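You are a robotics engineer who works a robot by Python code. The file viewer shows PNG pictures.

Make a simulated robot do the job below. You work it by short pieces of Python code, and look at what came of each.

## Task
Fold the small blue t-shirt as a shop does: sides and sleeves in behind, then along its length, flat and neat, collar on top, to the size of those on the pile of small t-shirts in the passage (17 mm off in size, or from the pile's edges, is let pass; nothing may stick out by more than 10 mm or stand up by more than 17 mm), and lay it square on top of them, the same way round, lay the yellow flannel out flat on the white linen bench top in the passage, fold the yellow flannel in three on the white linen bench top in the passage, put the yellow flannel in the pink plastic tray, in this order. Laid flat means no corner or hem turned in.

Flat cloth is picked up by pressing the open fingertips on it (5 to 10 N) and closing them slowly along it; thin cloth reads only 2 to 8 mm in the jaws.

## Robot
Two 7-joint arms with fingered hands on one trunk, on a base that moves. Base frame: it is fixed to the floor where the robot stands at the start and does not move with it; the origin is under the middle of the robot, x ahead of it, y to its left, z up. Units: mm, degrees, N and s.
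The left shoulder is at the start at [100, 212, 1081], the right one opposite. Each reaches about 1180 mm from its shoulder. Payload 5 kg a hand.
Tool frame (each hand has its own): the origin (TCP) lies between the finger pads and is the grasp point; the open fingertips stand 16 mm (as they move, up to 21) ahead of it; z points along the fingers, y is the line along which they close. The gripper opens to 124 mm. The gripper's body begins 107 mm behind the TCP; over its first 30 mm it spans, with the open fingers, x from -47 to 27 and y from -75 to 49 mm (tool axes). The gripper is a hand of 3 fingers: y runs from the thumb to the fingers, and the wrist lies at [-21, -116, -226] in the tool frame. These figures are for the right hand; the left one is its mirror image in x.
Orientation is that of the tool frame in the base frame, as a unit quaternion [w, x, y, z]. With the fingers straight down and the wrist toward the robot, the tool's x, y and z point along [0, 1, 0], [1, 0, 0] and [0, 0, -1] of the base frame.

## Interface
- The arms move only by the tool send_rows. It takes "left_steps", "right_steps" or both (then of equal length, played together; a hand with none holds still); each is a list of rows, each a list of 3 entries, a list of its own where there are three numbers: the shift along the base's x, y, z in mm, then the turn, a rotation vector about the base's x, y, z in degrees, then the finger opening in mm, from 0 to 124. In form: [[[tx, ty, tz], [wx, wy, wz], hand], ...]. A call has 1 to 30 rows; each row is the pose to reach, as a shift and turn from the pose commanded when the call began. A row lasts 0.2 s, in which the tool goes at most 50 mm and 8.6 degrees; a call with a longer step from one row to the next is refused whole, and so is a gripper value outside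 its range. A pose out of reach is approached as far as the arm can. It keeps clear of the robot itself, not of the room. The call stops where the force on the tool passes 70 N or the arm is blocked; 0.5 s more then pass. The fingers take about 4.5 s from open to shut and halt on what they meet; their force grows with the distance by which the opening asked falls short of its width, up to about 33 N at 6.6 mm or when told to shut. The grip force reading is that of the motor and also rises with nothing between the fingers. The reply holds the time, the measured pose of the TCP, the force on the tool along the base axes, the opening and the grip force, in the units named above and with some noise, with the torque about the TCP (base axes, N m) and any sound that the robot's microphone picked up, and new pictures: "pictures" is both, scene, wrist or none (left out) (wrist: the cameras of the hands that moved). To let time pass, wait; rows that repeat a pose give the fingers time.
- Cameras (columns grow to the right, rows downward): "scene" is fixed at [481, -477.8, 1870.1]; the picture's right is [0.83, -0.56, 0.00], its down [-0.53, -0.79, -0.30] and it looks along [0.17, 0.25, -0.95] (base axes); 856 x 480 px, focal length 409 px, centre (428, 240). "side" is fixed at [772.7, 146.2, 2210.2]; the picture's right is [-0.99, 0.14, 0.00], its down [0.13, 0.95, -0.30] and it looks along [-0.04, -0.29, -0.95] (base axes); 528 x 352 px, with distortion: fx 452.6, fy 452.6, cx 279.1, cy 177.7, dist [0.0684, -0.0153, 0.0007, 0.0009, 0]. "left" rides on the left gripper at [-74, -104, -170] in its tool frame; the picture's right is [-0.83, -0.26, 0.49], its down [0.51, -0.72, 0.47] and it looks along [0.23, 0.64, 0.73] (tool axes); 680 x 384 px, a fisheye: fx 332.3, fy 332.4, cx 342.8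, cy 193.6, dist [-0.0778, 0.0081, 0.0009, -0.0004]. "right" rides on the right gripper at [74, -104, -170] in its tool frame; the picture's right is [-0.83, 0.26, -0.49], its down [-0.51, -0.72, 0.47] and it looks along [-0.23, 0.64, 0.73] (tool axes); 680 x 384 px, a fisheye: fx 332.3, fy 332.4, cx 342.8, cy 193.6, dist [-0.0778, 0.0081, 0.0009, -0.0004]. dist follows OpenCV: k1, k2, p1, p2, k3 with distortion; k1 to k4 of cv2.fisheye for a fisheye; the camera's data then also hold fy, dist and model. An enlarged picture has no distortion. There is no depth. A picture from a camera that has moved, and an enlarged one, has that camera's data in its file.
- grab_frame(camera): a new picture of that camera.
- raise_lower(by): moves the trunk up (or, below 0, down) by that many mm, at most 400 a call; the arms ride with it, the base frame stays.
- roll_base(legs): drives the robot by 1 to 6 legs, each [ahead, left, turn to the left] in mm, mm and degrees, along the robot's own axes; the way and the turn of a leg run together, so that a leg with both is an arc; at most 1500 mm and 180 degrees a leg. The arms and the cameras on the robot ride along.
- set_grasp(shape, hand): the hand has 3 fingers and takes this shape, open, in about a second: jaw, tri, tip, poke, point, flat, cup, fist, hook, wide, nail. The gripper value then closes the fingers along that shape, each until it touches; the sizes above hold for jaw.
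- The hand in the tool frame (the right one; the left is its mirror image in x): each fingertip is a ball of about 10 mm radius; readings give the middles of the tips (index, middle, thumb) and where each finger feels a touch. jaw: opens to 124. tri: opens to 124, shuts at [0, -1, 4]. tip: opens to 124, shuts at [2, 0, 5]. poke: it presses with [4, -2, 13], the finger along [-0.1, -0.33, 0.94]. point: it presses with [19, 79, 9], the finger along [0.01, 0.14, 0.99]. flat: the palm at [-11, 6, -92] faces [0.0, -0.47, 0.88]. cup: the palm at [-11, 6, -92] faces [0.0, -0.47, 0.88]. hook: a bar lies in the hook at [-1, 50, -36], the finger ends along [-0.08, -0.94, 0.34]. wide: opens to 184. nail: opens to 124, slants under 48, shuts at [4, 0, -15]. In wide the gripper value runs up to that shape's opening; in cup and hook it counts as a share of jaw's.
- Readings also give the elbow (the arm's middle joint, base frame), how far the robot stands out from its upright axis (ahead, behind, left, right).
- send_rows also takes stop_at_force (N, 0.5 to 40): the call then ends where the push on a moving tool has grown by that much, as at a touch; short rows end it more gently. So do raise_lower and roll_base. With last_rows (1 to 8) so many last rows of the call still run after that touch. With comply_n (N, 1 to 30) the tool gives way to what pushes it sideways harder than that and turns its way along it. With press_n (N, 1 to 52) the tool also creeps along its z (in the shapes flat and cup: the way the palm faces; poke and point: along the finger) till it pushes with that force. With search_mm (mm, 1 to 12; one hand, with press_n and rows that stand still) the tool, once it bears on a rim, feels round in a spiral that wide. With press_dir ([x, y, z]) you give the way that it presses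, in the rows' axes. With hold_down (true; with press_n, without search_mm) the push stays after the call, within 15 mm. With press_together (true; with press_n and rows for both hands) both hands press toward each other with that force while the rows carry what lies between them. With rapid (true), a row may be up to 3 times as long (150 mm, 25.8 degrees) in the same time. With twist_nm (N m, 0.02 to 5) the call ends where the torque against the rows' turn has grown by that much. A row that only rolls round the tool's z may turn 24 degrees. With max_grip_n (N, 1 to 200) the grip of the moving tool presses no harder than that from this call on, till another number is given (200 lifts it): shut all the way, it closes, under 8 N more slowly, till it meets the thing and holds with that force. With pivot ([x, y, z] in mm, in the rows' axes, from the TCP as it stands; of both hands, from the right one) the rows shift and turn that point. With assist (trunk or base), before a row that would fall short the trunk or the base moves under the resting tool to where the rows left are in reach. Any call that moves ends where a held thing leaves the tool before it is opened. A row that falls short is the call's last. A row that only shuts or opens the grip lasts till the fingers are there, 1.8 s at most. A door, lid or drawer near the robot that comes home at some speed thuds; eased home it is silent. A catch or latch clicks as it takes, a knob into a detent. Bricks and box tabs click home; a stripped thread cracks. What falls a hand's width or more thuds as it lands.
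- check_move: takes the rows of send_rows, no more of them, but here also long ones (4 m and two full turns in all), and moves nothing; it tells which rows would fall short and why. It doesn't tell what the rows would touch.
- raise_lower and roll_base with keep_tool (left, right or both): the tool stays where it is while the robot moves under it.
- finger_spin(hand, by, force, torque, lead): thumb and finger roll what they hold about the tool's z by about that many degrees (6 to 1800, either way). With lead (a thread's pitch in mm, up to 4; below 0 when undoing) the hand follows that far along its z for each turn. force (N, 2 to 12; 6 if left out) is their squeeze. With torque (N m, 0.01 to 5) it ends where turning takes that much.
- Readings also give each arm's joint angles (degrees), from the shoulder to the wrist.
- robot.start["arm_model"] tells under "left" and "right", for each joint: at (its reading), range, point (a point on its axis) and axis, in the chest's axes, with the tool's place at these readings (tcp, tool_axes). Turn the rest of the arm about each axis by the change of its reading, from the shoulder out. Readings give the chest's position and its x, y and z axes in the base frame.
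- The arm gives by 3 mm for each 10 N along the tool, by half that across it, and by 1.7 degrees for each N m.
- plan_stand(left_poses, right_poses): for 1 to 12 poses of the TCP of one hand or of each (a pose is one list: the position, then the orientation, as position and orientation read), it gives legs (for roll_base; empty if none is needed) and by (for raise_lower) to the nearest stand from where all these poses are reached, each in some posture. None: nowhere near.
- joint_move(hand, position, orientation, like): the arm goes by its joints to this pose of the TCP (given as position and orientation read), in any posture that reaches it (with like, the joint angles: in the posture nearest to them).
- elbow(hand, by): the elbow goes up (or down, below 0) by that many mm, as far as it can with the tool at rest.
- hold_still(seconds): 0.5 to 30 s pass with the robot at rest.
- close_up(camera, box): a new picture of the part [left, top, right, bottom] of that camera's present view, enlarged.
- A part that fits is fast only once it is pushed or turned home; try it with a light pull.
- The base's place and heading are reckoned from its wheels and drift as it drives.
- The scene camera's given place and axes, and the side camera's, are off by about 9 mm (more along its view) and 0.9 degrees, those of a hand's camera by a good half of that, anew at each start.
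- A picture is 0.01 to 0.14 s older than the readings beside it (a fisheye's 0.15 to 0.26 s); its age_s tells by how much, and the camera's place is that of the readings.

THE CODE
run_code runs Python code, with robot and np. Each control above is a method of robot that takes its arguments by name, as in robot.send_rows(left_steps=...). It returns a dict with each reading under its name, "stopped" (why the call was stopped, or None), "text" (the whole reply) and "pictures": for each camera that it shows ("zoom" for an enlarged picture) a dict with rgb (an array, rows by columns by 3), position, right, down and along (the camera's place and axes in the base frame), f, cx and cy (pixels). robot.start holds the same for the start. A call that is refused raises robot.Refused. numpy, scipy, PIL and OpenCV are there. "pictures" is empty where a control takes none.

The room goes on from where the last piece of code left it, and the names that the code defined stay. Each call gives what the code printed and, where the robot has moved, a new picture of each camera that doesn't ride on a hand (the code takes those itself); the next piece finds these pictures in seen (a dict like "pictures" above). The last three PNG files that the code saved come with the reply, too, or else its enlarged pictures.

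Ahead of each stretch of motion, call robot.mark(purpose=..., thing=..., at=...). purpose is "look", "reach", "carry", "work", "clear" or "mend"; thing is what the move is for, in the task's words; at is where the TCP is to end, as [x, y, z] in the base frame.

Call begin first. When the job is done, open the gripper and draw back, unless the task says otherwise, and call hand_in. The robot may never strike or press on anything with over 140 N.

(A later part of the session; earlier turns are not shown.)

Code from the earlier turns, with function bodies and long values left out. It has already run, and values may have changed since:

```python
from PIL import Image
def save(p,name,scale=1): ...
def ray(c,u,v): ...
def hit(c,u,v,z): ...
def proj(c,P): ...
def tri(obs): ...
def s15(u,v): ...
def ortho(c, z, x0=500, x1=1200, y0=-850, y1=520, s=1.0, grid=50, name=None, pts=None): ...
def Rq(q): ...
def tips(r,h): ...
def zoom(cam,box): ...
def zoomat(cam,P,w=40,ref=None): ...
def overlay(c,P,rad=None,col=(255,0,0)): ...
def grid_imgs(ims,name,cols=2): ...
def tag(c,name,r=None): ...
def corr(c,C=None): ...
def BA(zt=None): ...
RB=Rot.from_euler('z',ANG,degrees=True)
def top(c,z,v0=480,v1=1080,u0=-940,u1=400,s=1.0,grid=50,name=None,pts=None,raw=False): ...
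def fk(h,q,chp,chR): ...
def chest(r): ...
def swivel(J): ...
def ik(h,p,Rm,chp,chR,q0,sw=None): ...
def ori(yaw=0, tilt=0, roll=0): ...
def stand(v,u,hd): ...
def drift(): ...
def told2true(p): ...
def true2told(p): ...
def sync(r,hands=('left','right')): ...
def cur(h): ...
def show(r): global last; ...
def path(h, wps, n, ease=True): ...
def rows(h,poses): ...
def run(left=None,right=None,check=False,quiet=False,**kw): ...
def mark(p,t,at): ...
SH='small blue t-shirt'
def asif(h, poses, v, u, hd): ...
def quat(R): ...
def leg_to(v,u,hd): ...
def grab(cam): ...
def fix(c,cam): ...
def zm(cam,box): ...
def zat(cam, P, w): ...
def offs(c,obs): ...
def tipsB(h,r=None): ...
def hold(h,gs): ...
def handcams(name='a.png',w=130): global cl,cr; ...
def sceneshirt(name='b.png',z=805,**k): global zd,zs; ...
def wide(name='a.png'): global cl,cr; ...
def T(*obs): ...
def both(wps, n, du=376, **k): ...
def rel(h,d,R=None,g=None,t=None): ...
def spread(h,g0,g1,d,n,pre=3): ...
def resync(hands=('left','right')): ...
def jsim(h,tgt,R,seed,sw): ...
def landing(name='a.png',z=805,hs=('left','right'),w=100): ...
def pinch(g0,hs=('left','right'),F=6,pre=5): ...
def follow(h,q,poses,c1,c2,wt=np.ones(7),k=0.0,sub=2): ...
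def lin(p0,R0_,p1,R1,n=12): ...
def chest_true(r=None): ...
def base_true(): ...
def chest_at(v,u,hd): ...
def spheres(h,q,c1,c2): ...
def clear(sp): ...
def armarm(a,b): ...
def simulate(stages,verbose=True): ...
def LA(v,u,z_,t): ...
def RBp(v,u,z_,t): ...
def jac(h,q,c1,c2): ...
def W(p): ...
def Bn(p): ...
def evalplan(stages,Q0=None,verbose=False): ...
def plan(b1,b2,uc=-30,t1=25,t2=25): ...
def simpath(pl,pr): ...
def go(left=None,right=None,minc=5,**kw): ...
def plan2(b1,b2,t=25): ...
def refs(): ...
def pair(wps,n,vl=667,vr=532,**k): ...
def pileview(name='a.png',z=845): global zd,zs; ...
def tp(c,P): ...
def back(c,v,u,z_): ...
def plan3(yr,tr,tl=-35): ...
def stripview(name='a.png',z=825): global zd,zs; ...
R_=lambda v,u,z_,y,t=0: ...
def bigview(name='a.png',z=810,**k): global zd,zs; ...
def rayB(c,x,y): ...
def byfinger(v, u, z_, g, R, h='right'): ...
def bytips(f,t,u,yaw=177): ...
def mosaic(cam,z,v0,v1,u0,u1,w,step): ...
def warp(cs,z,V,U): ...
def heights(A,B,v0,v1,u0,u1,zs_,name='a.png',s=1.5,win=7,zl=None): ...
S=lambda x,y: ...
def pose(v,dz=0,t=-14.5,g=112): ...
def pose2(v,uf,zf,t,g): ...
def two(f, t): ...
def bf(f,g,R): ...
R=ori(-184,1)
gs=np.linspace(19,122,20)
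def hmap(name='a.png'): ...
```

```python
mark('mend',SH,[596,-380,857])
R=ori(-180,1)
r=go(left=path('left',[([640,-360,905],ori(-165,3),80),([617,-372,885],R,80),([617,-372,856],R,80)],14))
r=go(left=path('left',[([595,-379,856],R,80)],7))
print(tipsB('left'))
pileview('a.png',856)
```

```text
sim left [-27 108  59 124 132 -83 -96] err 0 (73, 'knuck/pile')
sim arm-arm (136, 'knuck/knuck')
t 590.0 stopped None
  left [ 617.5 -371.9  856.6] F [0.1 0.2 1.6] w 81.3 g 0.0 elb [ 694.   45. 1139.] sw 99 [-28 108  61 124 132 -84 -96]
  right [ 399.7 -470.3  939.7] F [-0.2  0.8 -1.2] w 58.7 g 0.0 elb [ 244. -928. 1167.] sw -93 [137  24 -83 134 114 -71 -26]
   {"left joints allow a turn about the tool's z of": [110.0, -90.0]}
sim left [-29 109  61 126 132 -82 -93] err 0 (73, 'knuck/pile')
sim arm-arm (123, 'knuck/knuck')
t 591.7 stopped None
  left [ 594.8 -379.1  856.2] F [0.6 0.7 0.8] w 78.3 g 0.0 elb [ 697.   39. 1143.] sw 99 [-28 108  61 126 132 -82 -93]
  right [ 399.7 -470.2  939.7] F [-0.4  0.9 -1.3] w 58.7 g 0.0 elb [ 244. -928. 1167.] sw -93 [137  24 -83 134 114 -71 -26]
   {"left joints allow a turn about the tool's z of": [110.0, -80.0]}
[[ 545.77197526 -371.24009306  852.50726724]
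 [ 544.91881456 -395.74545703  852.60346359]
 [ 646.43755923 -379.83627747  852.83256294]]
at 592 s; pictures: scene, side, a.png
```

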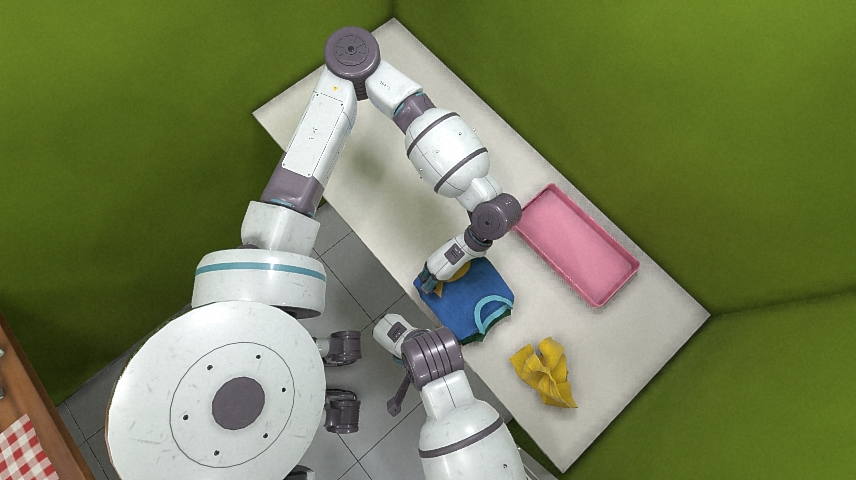

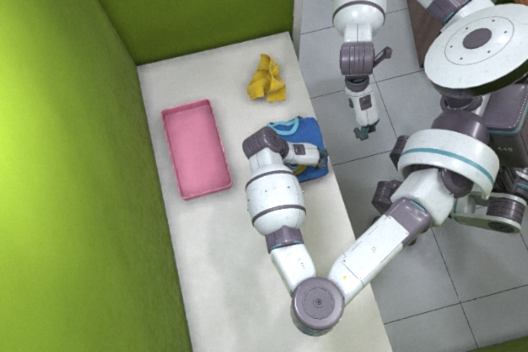

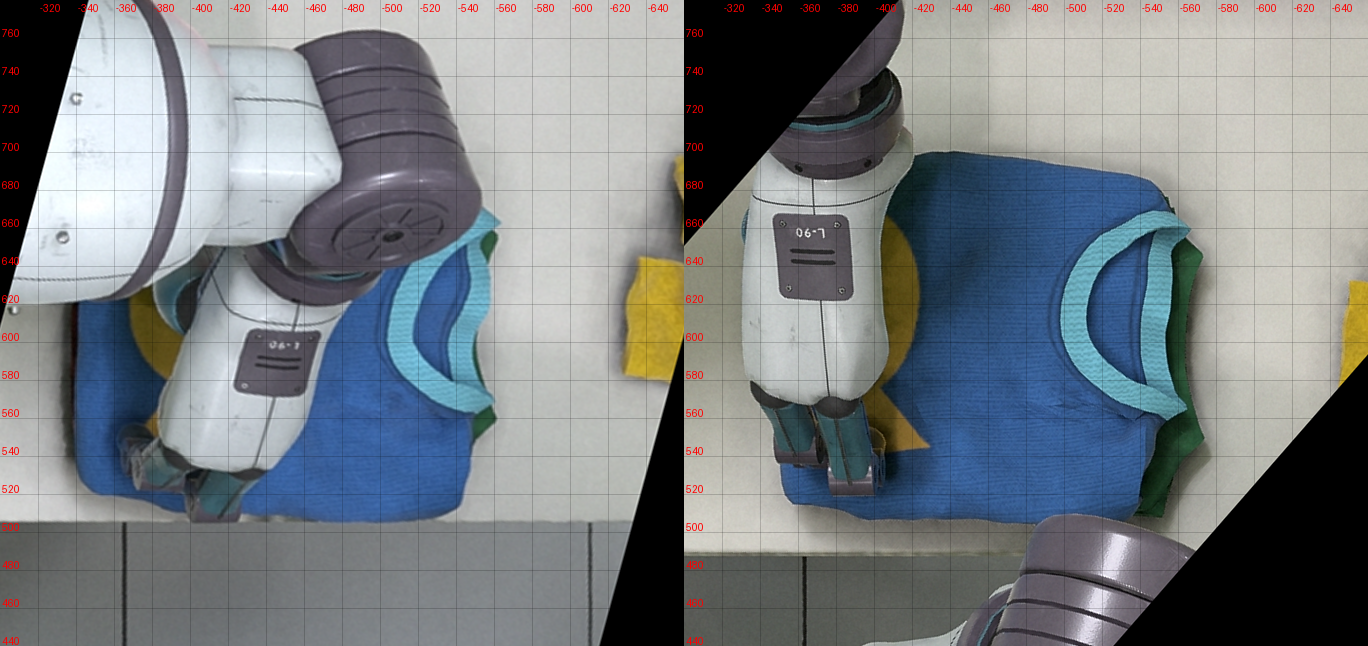

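```python
r=go(left=path('left',[([591,-381,856],R,80)],2)+path('left',[([591,-381,856],R,80)],1))
mark('clear',SH,[770,-270,935])
r=go(left=path('left',[([592,-381,905],R,80),([770,-260,935],ori(-120,8),60)],14))
pileview('b.png',856)
Z,Q,V,U=hmap()
```

```text
sim left [-28 109  61 127 132 -81 -93] err 0 (73, 'knuck/pile')
sim arm-arm (119, 'knuck/knuck')
t 594.3 stopped None
  left [ 591.7 -380.6  855.7] F [0.5 0.7 1.4] w 78.5 g 0.1 elb [ 698.   38. 1143.] sw 99 [-28 109  61 127 132 -81 -93]
  right [ 399.7 -470.2  939.6] F [-0.5  0.8 -1.2] w 58.7 g 0.2 elb [ 244. -928. 1167.] sw -93 [137  24 -83 134 114 -71 -26]
   {"left joints allow a turn about the tool's z of": [110.0, -80.0]}
sim left [-18  83  66 110 131 -82 -65] err 0 (91, 'knuck/pile')
sim arm-arm (107, 'knuck/knuck')
t 597.9 stopped None
  left [ 769.6 -260.2  934.5] F [-0.5  0.3  0.3] w 60.4 g 0.1 elb [ 577.  184. 1053.] sw 80 [-16  83  64 110 130 -82 -65]
  right [ 399.7 -470.5  939.6] F [-0.8  0.8 -1.5] w 58.7 g 0.1 elb [ 244. -928. 1168.] sw -93 [137  24 -83 134 114 -71 -26]
   {"left joints allow a turn about the tool's z of": [120.0, -160.0]}
at 598 s; pictures: scene, side, b.png, a.png
```

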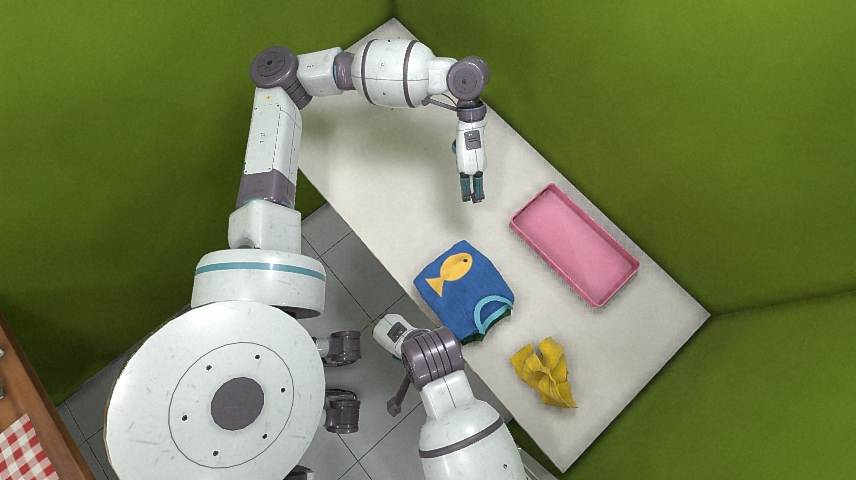

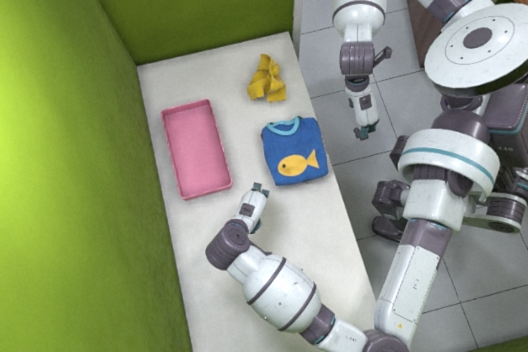

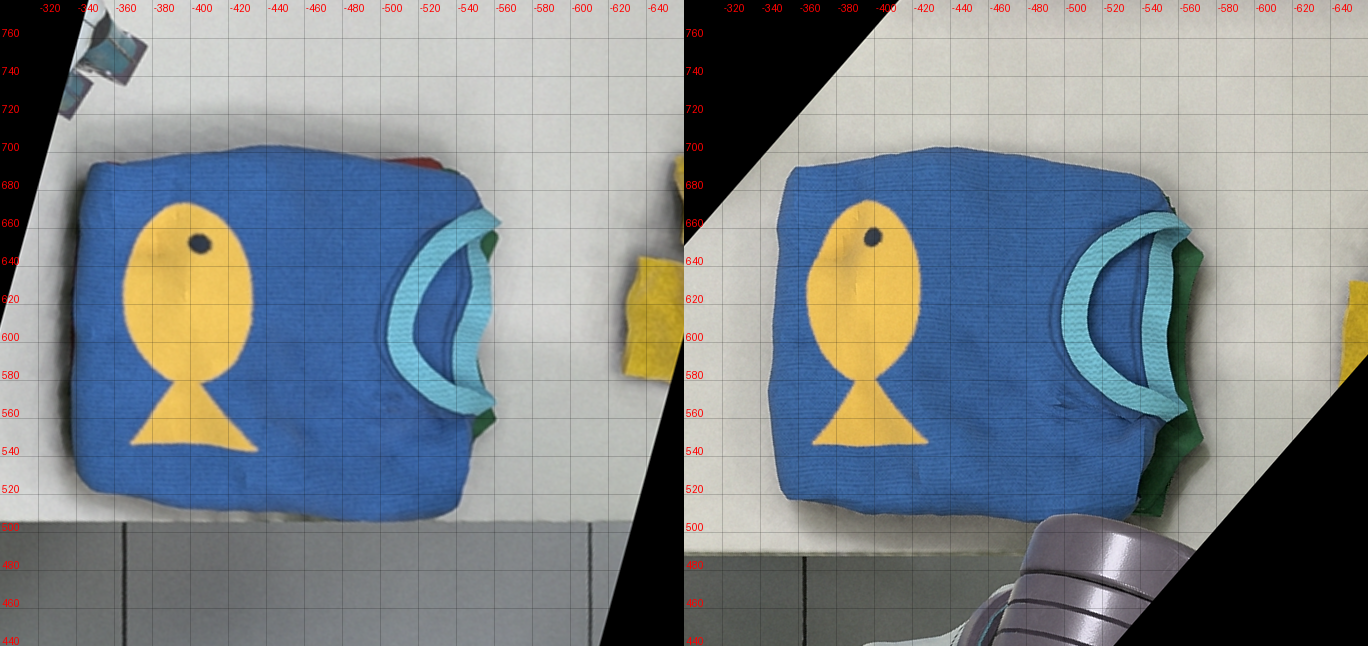

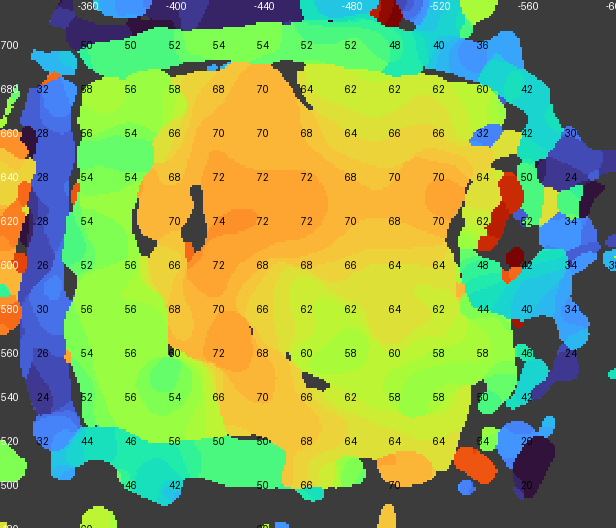

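```python
mark('mend',SH,[700,-410,850])
def twoL(f,t):
    f=np.array(f,float);t=np.array(t,float);d=f-t;L=np.linalg.norm(d);yaw=np.degrees(np.arctan2(d[1],d[0]));tilt=np.degrees(np.arcsin(d[2]/L))+np.degrees(np.arctan2(1,L))
    R=ori(yaw,tilt);zb=RB.inv().apply(R.apply([0,0,1]))
    return ((f+t)/2-4*zb,R,max(0,L-20))
# finger-mid is 12 mm outside the inner (index) tip
w0=twoL([732,-450,878],[716,-366,866]); w1=twoL([724,-450,868],[708,-366,852]); w2=twoL([700,-450,848],[684,-366,850])
print(w0[0],w2[0])
r=go(left=path('left',[w0,w1],12))
print(tipsB('left'))
r=go(left=path('left',[w2],8)+[w2]*3)
print(tipsB('left'))
pileview('a.png',856)
Image.fromarray(zm('right',[300,200,600,384])['rgb']).save('b.png')
```

```text
[ 723.88741025 -407.4089038   875.95448212] [ 692.00875214 -408.04594872  852.99972651]
sim left [-23  85  58 133  88 -42  -1] err 0 (77, 'thumb/pile')
sim arm-arm (196, 'cam/knuck')
t 600.6 stopped None
  left [ 715.5 -407.6  863.6] F [-0.8  0.2  0.3] w 65.4 g 0.0 elb [ 586.  177. 1057.] sw 88 [-20  85  55 134  87 -43   0]
  right [ 399.6 -470.2  939.7] F [-0.7  1.1 -1.2] w 58.7 g 0.1 elb [ 244. -928. 1168.] sw -93 [137  24 -83 134 114 -71 -26]
   {"left joints allow a turn about the tool's z of": [190.0, -40.0]}
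[[ 715.23192217 -450.99611413  866.61255068]
 [ 738.28044506 -446.94900729  867.12880537]
 [ 707.29065928 -365.44714325  852.25636993]]
sim left [-20  92  55 135  85 -53   8] err 0 (70, 'knuck/pile')
sim arm-arm (163, 'cam/knuck')
t 602.9 stopped None
  left [ 692.3 -407.8  853.7] F [0.4 0.1 0.5] w 65.4 g 0.1 elb [ 622.  145. 1090.] sw 91 [-19  92  55 134  86 -53   8]
  right [ 399.6 -470.2  939.7] F [-0.9  1.  -1.1] w 58.7 g 0.0 elb [ 244. -928. 1168.] sw -93 [137  24 -83 134 114 -71 -26]
   {'left_mean force': [0.23, 0.3, 0.37], 'right_mean force': [-0.93, 0.82, -1.12], "left joints allow a turn about the tool's z of": [200.0, -40.0]}
[[ 692.95788714 -451.24841913  848.68063007]
 [ 715.04331458 -446.95138277  848.33512573]
 [ 685.13625094 -364.41448852  851.64550834]]
at 603 s; pictures: scene, side, a.png, b.png
```

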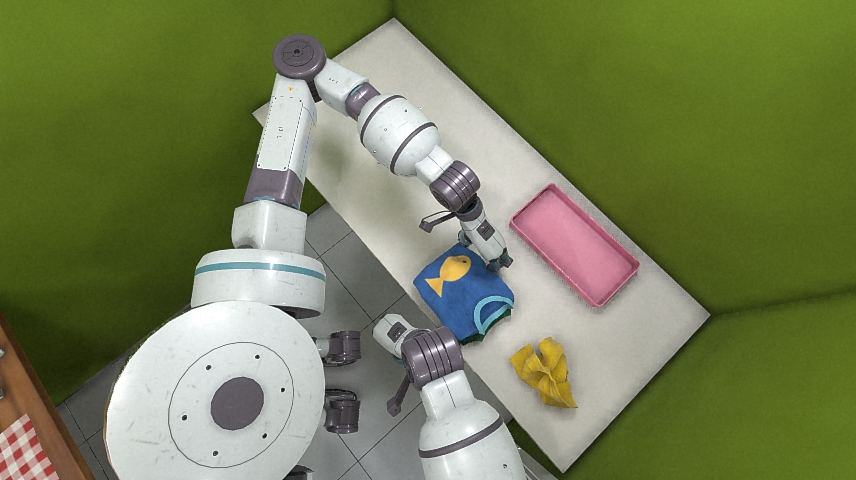

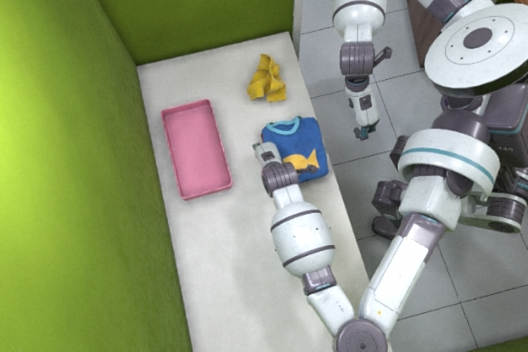

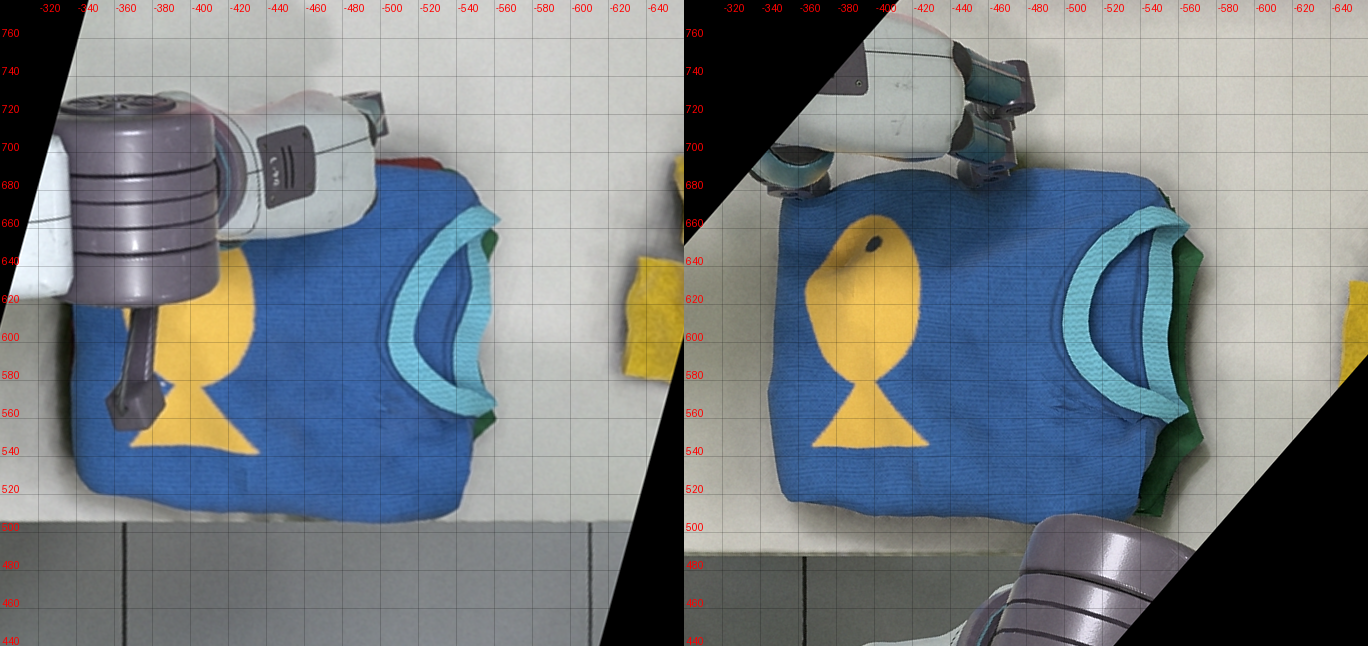

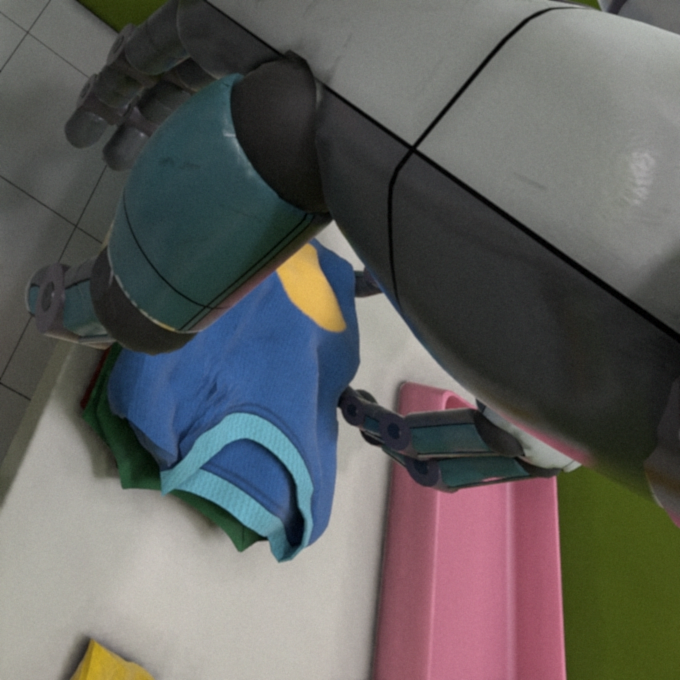

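```python
w3=twoL([690,-446,848],[678,-368,849])
r=go(left=path('left',[w3],4)+[w3]*4)
pileview('c.png',856)
mark('clear',SH,[770,-270,935])
r=go(left=path('left',[twoL([728,-446,852],[714,-368,852]),([740,-380,900],ori(-92,0),55),([770,-260,935],ori(-110,8),50)],14))
pileview('b.png',856)
Z,Q,V,U=hmap()
```

```text
sim left [-19  91  55 135  86 -52   6] err 0 (70, 'knuck/pile')
sim arm-arm (162, 'cam/knuck')
t 604.8 stopped None
  left [ 683.9 -407.2  852.3] F [0.3 0.5 0.8] w 37.4 g 1.4 elb [ 619.  148. 1086.] sw 91 [-19  91  55 135  86 -52   6]
  right [ 399.7 -470.3  939.6] F [-0.7  0.8 -1.1] w 58.7 g 0.1 elb [ 244. -928. 1168.] sw -93 [137  24 -83 134 114 -71 -26]
   {'left_mean force': [0.08, 0.47, 0.8], 'right_mean force': [-0.82, 0.84, -1.04], "left joints allow a turn about the tool's z of": [200.0, -30.0]}
sim left [-12  79  62 113 125 -78 -55] err 0 (71, 'knuck/pile')
sim arm-arm (171, 'cam/knuck')
t 608.0 stopped None
  left [ 770.1 -260.2  935.4] F [-0.5  0.6  0.3] w 50.7 g 0.1 elb [ 559.  195. 1029.] sw 76 [-12  79  62 114 125 -78 -55]
  right [ 399.7 -470.   939.8] F [-0.7  1.3 -1.2] w 58.7 g 0.2 elb [ 244. -928. 1168.] sw -93 [137  24 -83 134 114 -71 -26]
   {"left joints allow a turn about the tool's z of": [130.0, -200.0]}
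at 608 s; pictures: scene, side, c.png, b.png, a.png
```

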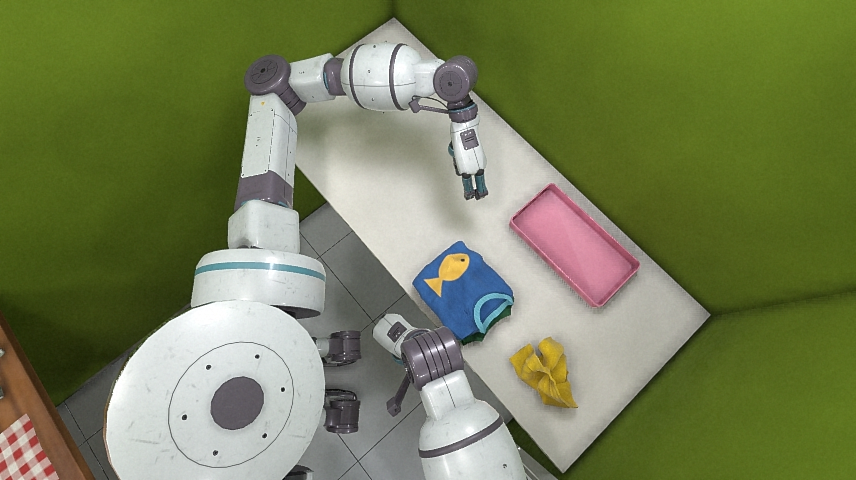

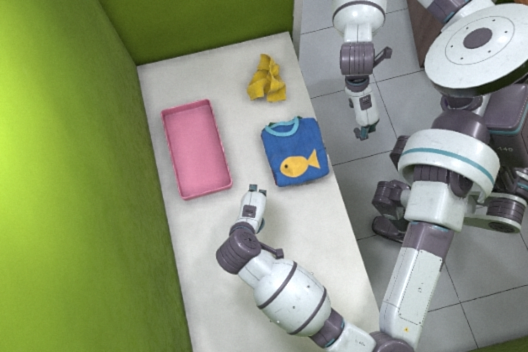

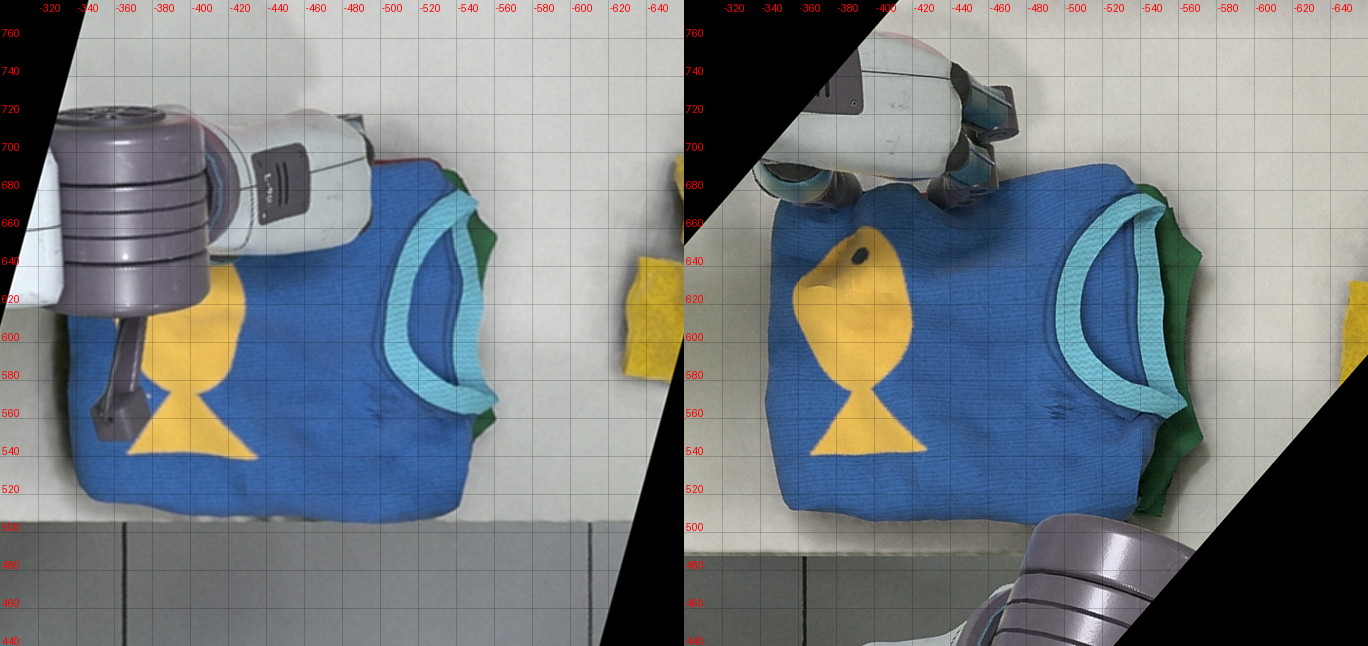

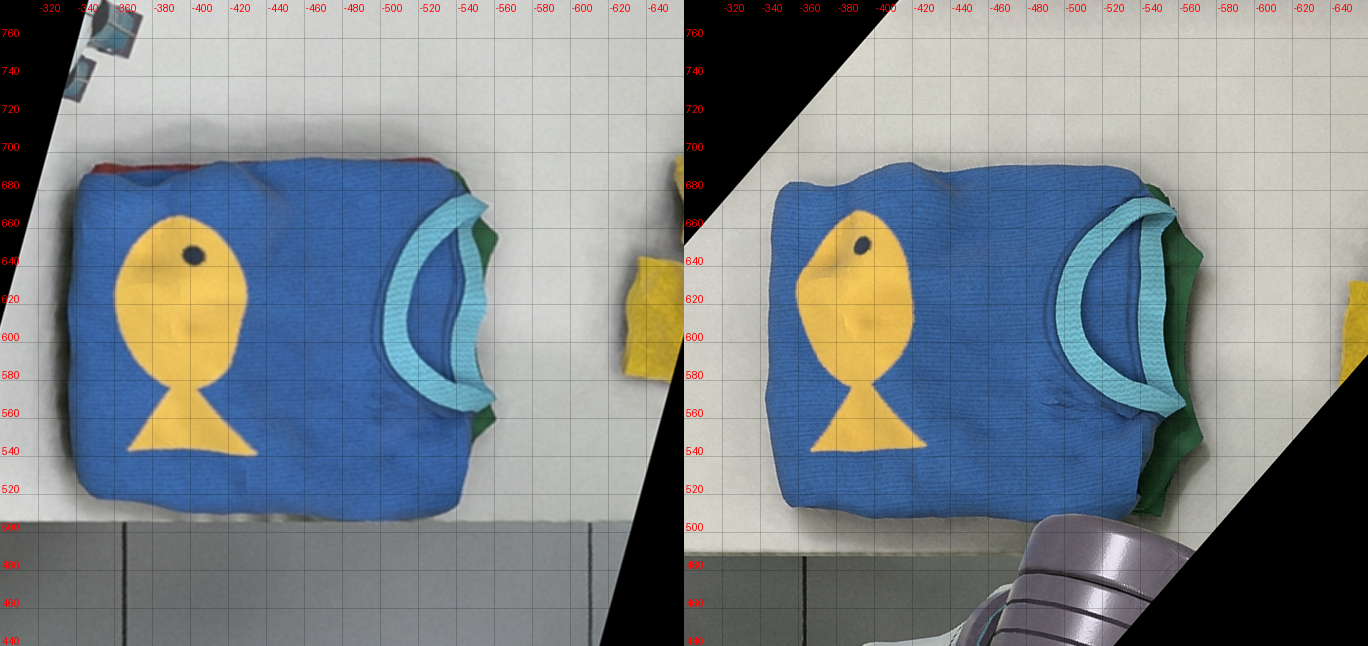

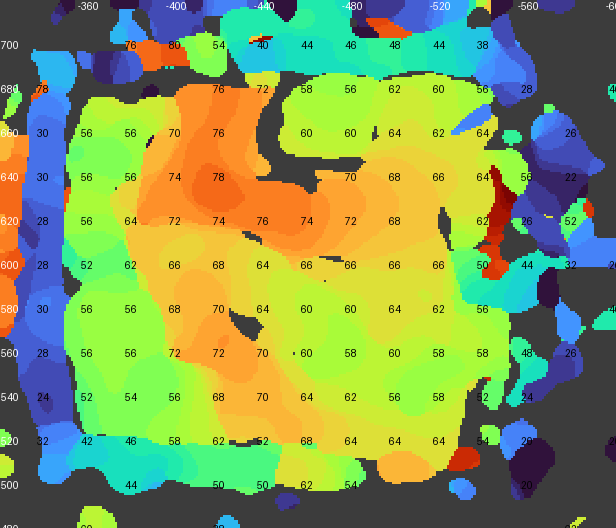

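```python
mark('mend',SH,[604,-520,868])
R=ori(-180,1)
r=go(left=path('left',[([690,-380,935],ori(-145,4),100),([604,-498,905],R,122),([604,-500,867],R,122)],20))
print(tipsB('left'))
r=go(left=path('left',[([603,-518,866],R,122)],7))
pileview('a.png',856)
Image.fromarray(zm('right',[300,200,600,384])['rgb']).save('b.png')
```

```text
sim left [-28 126  59 116 139 -74 -95] err 0 (84, 'knuck/pile')
sim arm-arm (112, 'knuck/palm')
t 612.4 stopped None
  left [ 604.4 -500.   866.7] F [-0.1  0.4  0.6] w 118.2 g 0.2 elb [ 735.  -91. 1200.] sw 108 [-28 126  59 116 139 -74 -95]
  right [ 399.8 -470.3  939.6] F [-0.4  0.8 -1.3] w 58.7 g 0.2 elb [ 244. -928. 1168.] sw -93 [137  24 -83 134 114 -71 -26]
   {"left joints allow a turn about the tool's z of": [110.0, -110.0]}
[[ 538.84937101 -491.50105923  861.99216561]
 [ 533.4294963  -516.42873428  863.77148421]
 [ 676.33216947 -500.17617492  862.26141354]]
sim left [-29 129  59 114 140 -74 -94] err 0 (83, 'knuck/pile')
sim arm-arm (130, 'knuck/palm')
t 614.2 stopped None
  left [ 602.4 -518.3  865.9] F [-0.2  0.5  0.4] w 118.2 g 0.1 elb [ 738. -110. 1202.] sw 108 [-29 128  59 114 140 -73 -94]
  right [ 399.7 -470.2  939.6] F [-0.5  0.8 -1.3] w 58.7 g 0.0 elb [ 244. -927. 1168.] sw -93 [137  24 -83 134 114 -71 -26]
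   {"left joints allow a turn about the tool's z of": [110.0, -80.0]}
at 614 s; pictures: scene, side, a.png, b.png
```

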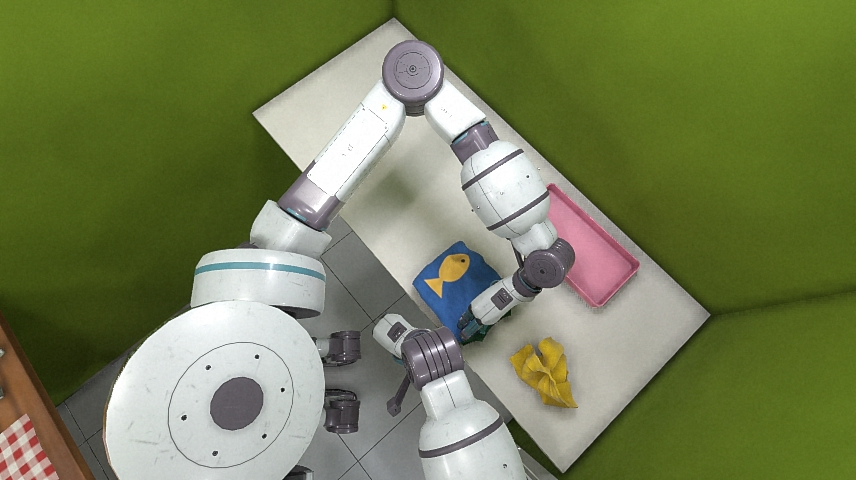

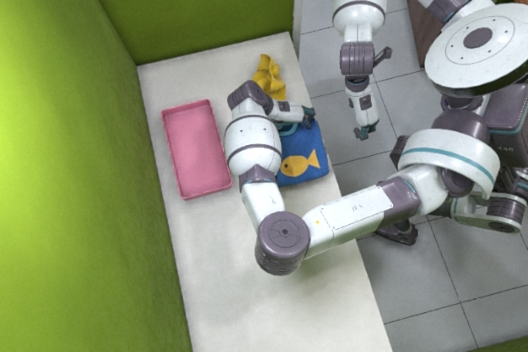

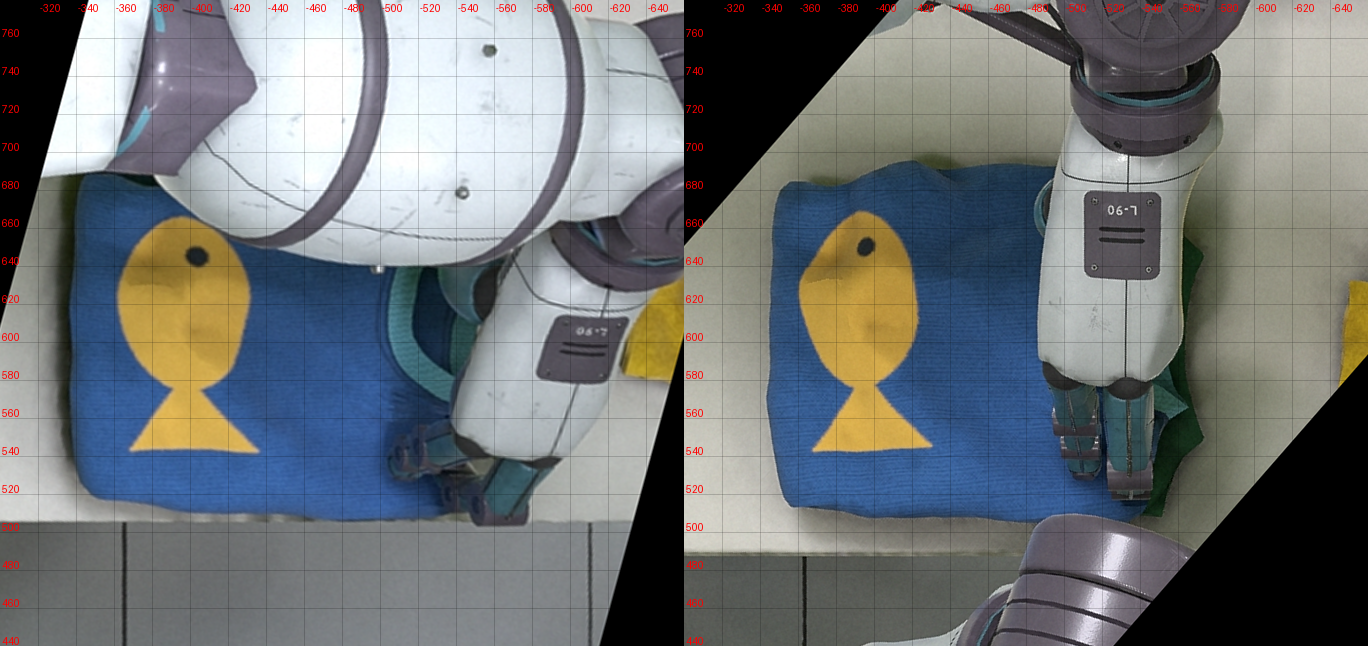

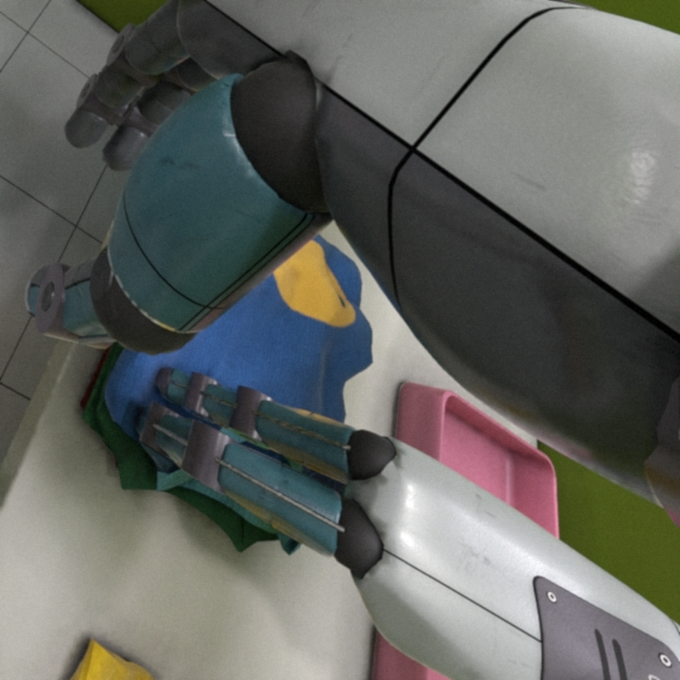

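```python
R=ori(-180,1)
r=go(left=path('left',[([603,-516,885],R,122),([603,-486,884],R,122),([603,-484,852],R,122)],9))
r=go(left=path('left',[([603,-504,852],R,122)],7))
pileview('a.png',856)
Image.fromarray(zm('right',[300,200,600,384])['rgb']).save('b.png')
```

```text
sim left [-28 124  58 117 137 -74 -95] err 0 (69, 'knuck/pile')
sim arm-arm (118, 'knuck/palm')
t 616.6 stopped None
  left [ 602.8 -483.4  852.3] F [-0.2  0.3  1.5] w 121.4 g 0.1 elb [ 733.  -76. 1192.] sw 108 [-28 124  58 117 138 -73 -95]
  right [ 399.5 -470.2  939.7] F [-0.1  0.7 -1.1] w 58.7 g 0.1 elb [ 244. -927. 1168.] sw -93 [137  24 -83 134 114 -71 -26]
   {"left joints allow a turn about the tool's z of": [110.0, -100.0]}
sim left [-29 127  58 115 138 -73 -95] err 0 (69, 'knuck/pile')
sim arm-arm (134, 'knuck/palm')
t 618.6 stopped None
  left [ 603.4 -504.1  851.8] F [-0.1  1.1  1.3] w 117.6 g 0.1 elb [ 738.  -98. 1196.] sw 109 [-29 127  58 115 138 -73 -95]
  right [ 399.6 -470.3  939.7] F [-0.2  0.6 -1.2] w 58.7 g 0.1 elb [ 244. -928. 1168.] sw -93 [137  24 -83 134 114 -71 -26]
   {"left joints allow a turn about the tool's z of": [110.0, -110.0]}
at 619 s; pictures: scene, side, a.png, b.png
```

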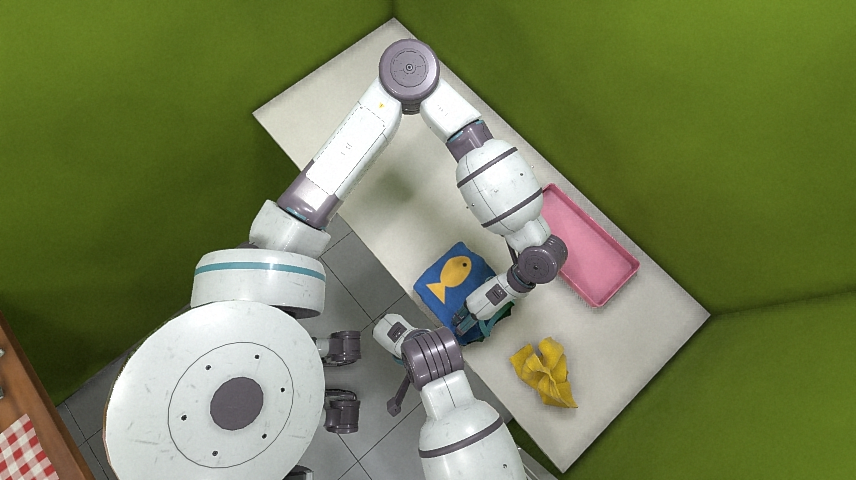

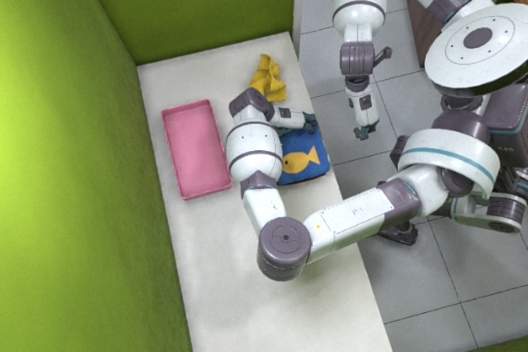

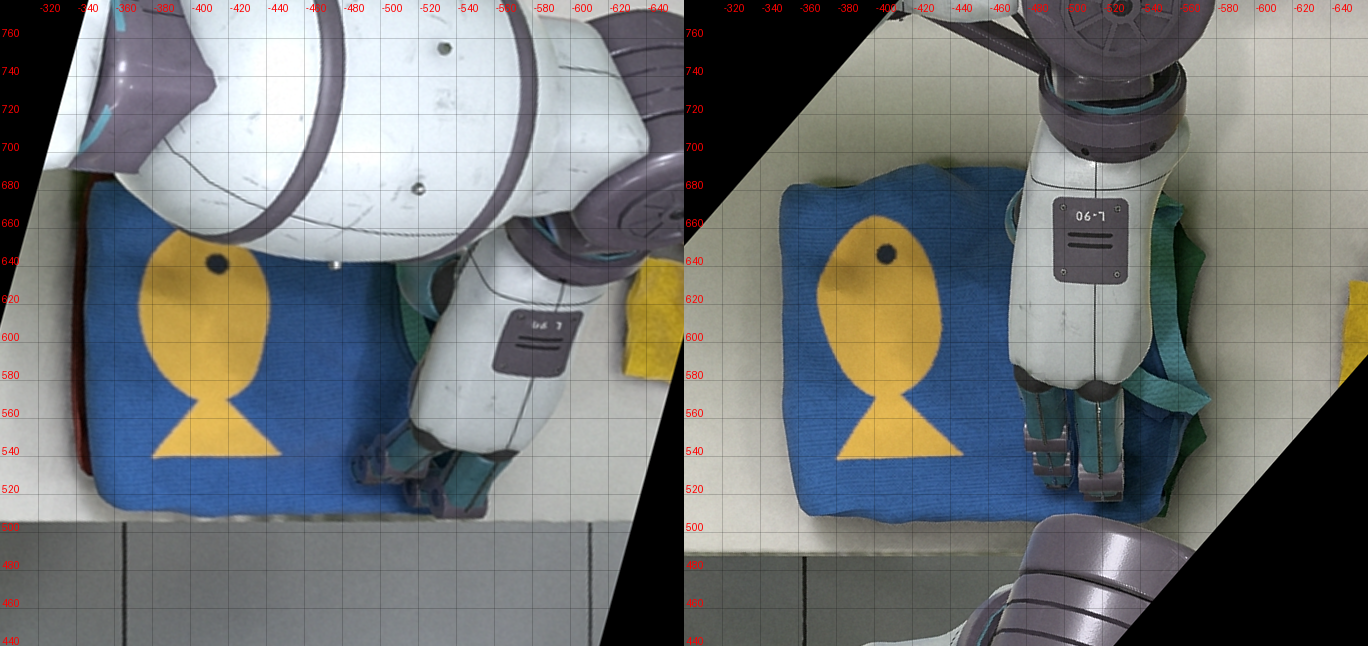

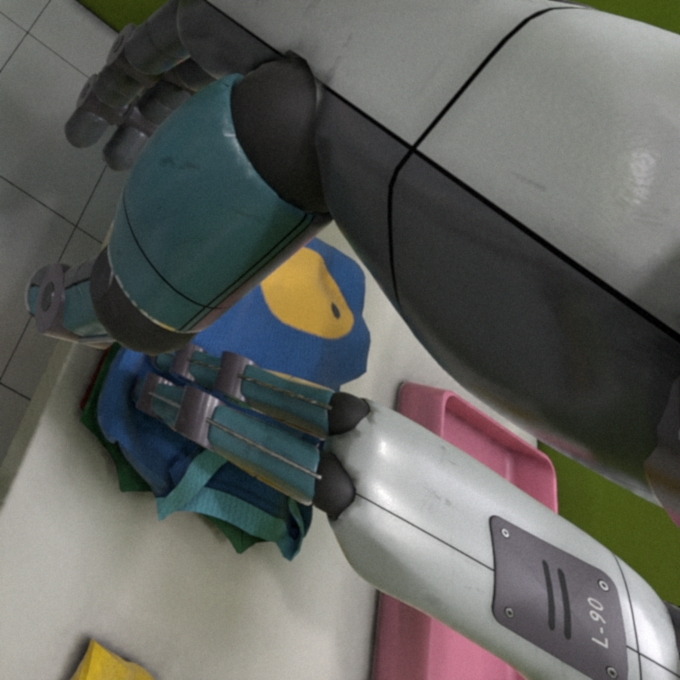

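```python
r=go(left=path('left',[([603,-509,852],ori(-182.5,1),122)],3)+[(np.array([603,-509,852.]),ori(-182.5,1),122)]*2)
mark('clear',SH,[770,-270,935])
r=go(left=path('left',[([603,-510,905],ori(-182,1),122),([690,-390,935],ori(-150,4),80),([770,-265,935],ori(-125,8),50)],18))
pileview('b.png',856)
Z,Q,V,U=hmap()
```

```text
sim left [-29 128  59 115 139 -74 -97] err 0 (69, 'knuck/pile')
sim arm-arm (137, 'knuck/palm')
t 620.4 stopped None
  left [ 602.8 -509.1  851.8] F [0.1 0.6 1.1] w 113.8 g 0.1 elb [ 740. -110. 1197.] sw 109 [-30 128  59 114 139 -74 -97]
  right [ 399.7 -470.1  939.7] F [-0.4  0.5 -1.1] w 58.7 g 0.0 elb [ 244. -927. 1168.] sw -93 [137  24 -83 134 114 -71 -26]
   {'left_mean force': [0.05, 0.67, 0.96], 'right_mean force': [-0.39, 0.64, -1.17], "left joints allow a turn about the tool's z of": [110.0, -120.0]}
sim left [-11  85  58 109 132 -84 -69] err 0 (83, 'knuck/pile')
sim arm-arm (113, 'knuck/palm')
t 624.6 stopped None
  left [ 769.7 -264.5  934.5] F [-0.5  0.2  0.4] w 48.5 g 0.1 elb [ 589.  174. 1057.] sw 80 [ -9  84  56 109 132 -84 -68]
  right [ 399.7 -470.   939.7] F [-0.5  0.4 -1.4] w 58.7 g 0.1 elb [ 244. -928. 1168.] sw -93 [137  24 -83 134 114 -71 -26]
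   {"left joints allow a turn about the tool's z of": [120.0, -170.0]}
at 625 s; pictures: scene, side, b.png, a.png
```

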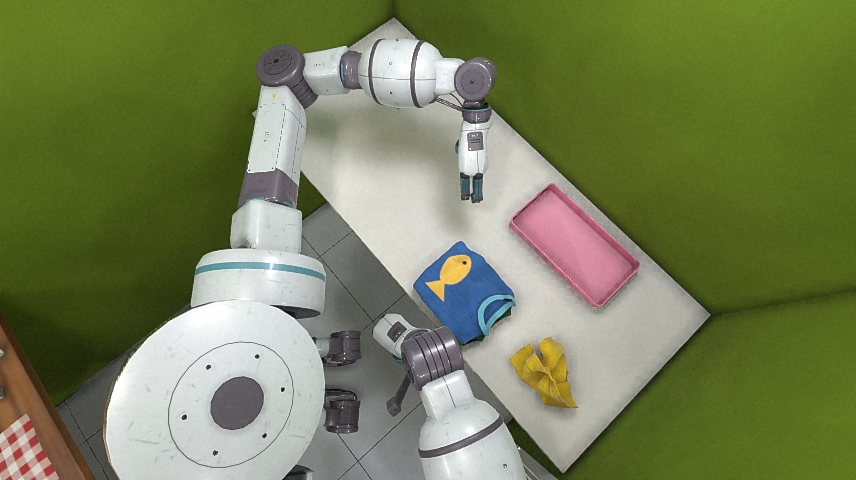

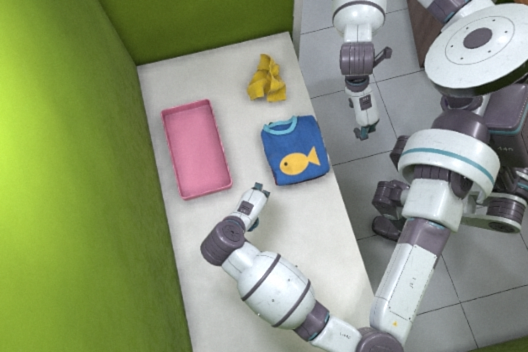

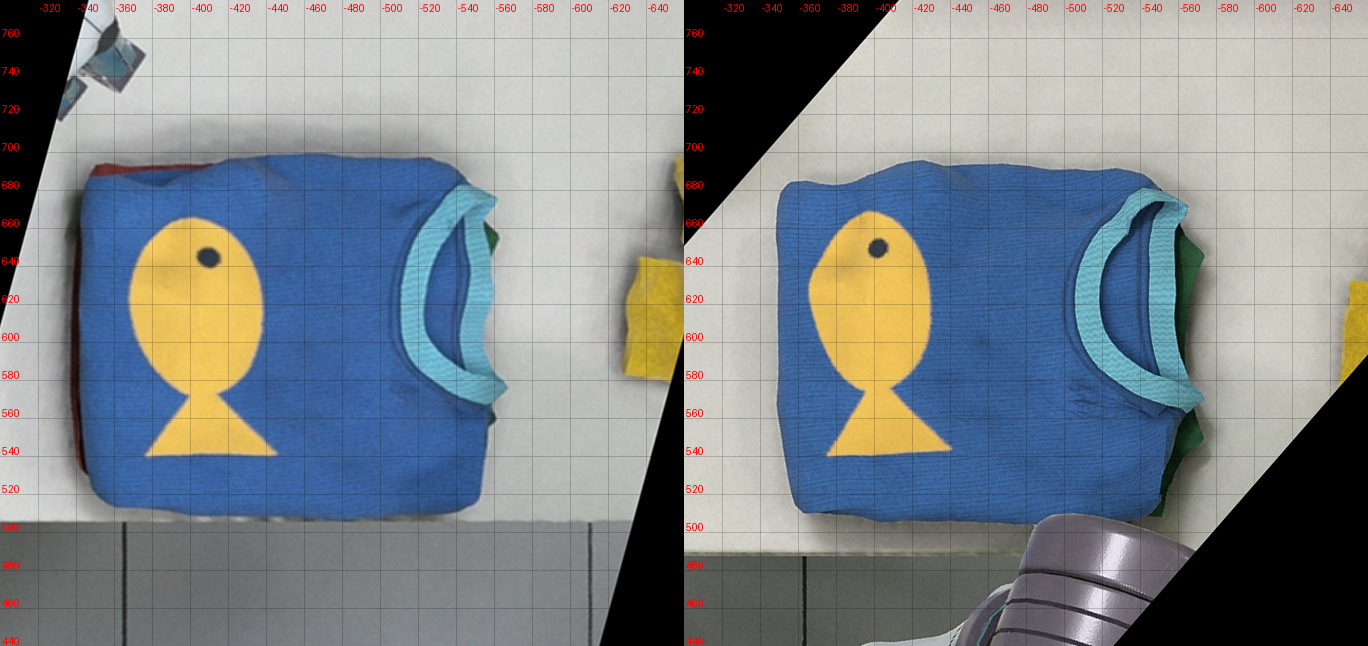

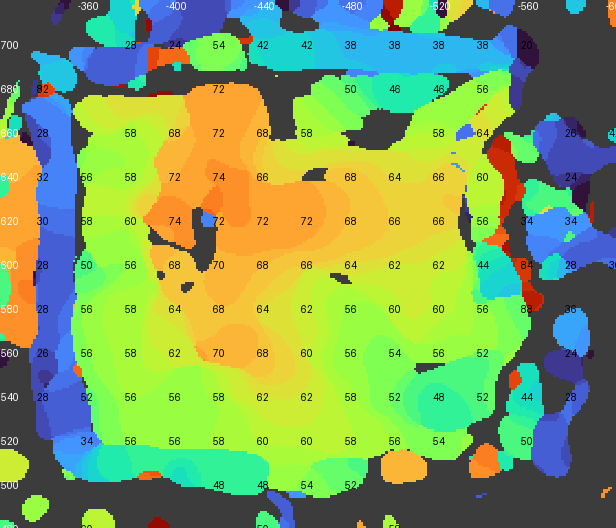

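```python
mark('work',SH,[650,-490,864])
R=ori(-180,1);g=22
r=go(left=path('left',[([700,-330,920],ori(-155,4),g),([650,-378,895],R,g),([650,-382,866],R,g)],12))
r=go(left=path('left',[([650,-400,863],R,g),([648,-478,864],R,g),([640,-484,892],R,g),([590,-392,892],R,g),([586,-390,865],R,g),([584,-455,865],R,g),([584,-462,900],R,g)],30,ease=False))
mark('clear',SH,[770,-270,935])
r=go(left=path('left',[([690,-370,935],ori(-150,4),g),([770,-265,935],ori(-125,8),g)],14))
pileview('b.png',856)
Z,Q,V,U=hmap()
```

```text
sim left [ -20  112   51  119  135  -84 -101] err 0 (83, 'knuck/pile')
sim arm-arm (165, 'knuck/knuck')
t 627.4 stopped None
  left [ 651.  -382.5  866. ] F [-0.4  0.3  0.6] w 22.2 g 0.1 elb [ 699.   27. 1168.] sw 103 [ -22  111   54  118  135  -84 -100]
  right [ 399.8 -470.2  939.6] F [-0.2  0.8 -1.1] w 58.7 g 0.1 elb [ 244. -927. 1168.] sw -93 [137  24 -83 134 114 -71 -26]
   {"left joints allow a turn about the tool's z of": [100.0, -110.0]}
sim left [-22 122  58 121 140 -76 -92] err 0 (80, 'knuck/pile')
sim arm-arm (93, 'knuck/palm')
t 634.0 stopped None
  left [ 583.  -461.8  900.6] F [-0.   0.4  0.1] w 23.0 g 0.1 elb [ 721.  -48. 1209.] sw 106 [-22 121  58 121 140 -76 -92]
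  right [ 399.6 -470.4  939.6] F [-0.3  0.5 -1.1] w 58.7 g 0.0 elb [ 244. -928. 1167.] sw -93 [137  24 -83 134 114 -71 -26]
   {"left joints allow a turn about the tool's z of": [120.0, -90.0]}
sim left [-10  85  57 109 132 -85 -68] err 0 (115, 'wrist/back')
sim arm-arm (99, 'knuck/palm')
t 637.4 stopped None
  left [ 770.1 -264.5  934.7] F [-0.3 -0.1  0.2] w 23.0 g 0.1 elb [ 589.  174. 1058.] sw 81 [-11  85  58 109 132 -84 -69]
  right [ 399.5 -470.3  939.5] F [-0.5  0.5 -0.9] w 58.7 g 0.2 elb [ 244. -928. 1168.] sw -93 [137  24 -83 134 114 -71 -26]
   {"left joints allow a turn about the tool's z of": [120.0, -170.0]}
at 637 s; pictures: scene, side, b.png, a.png
```

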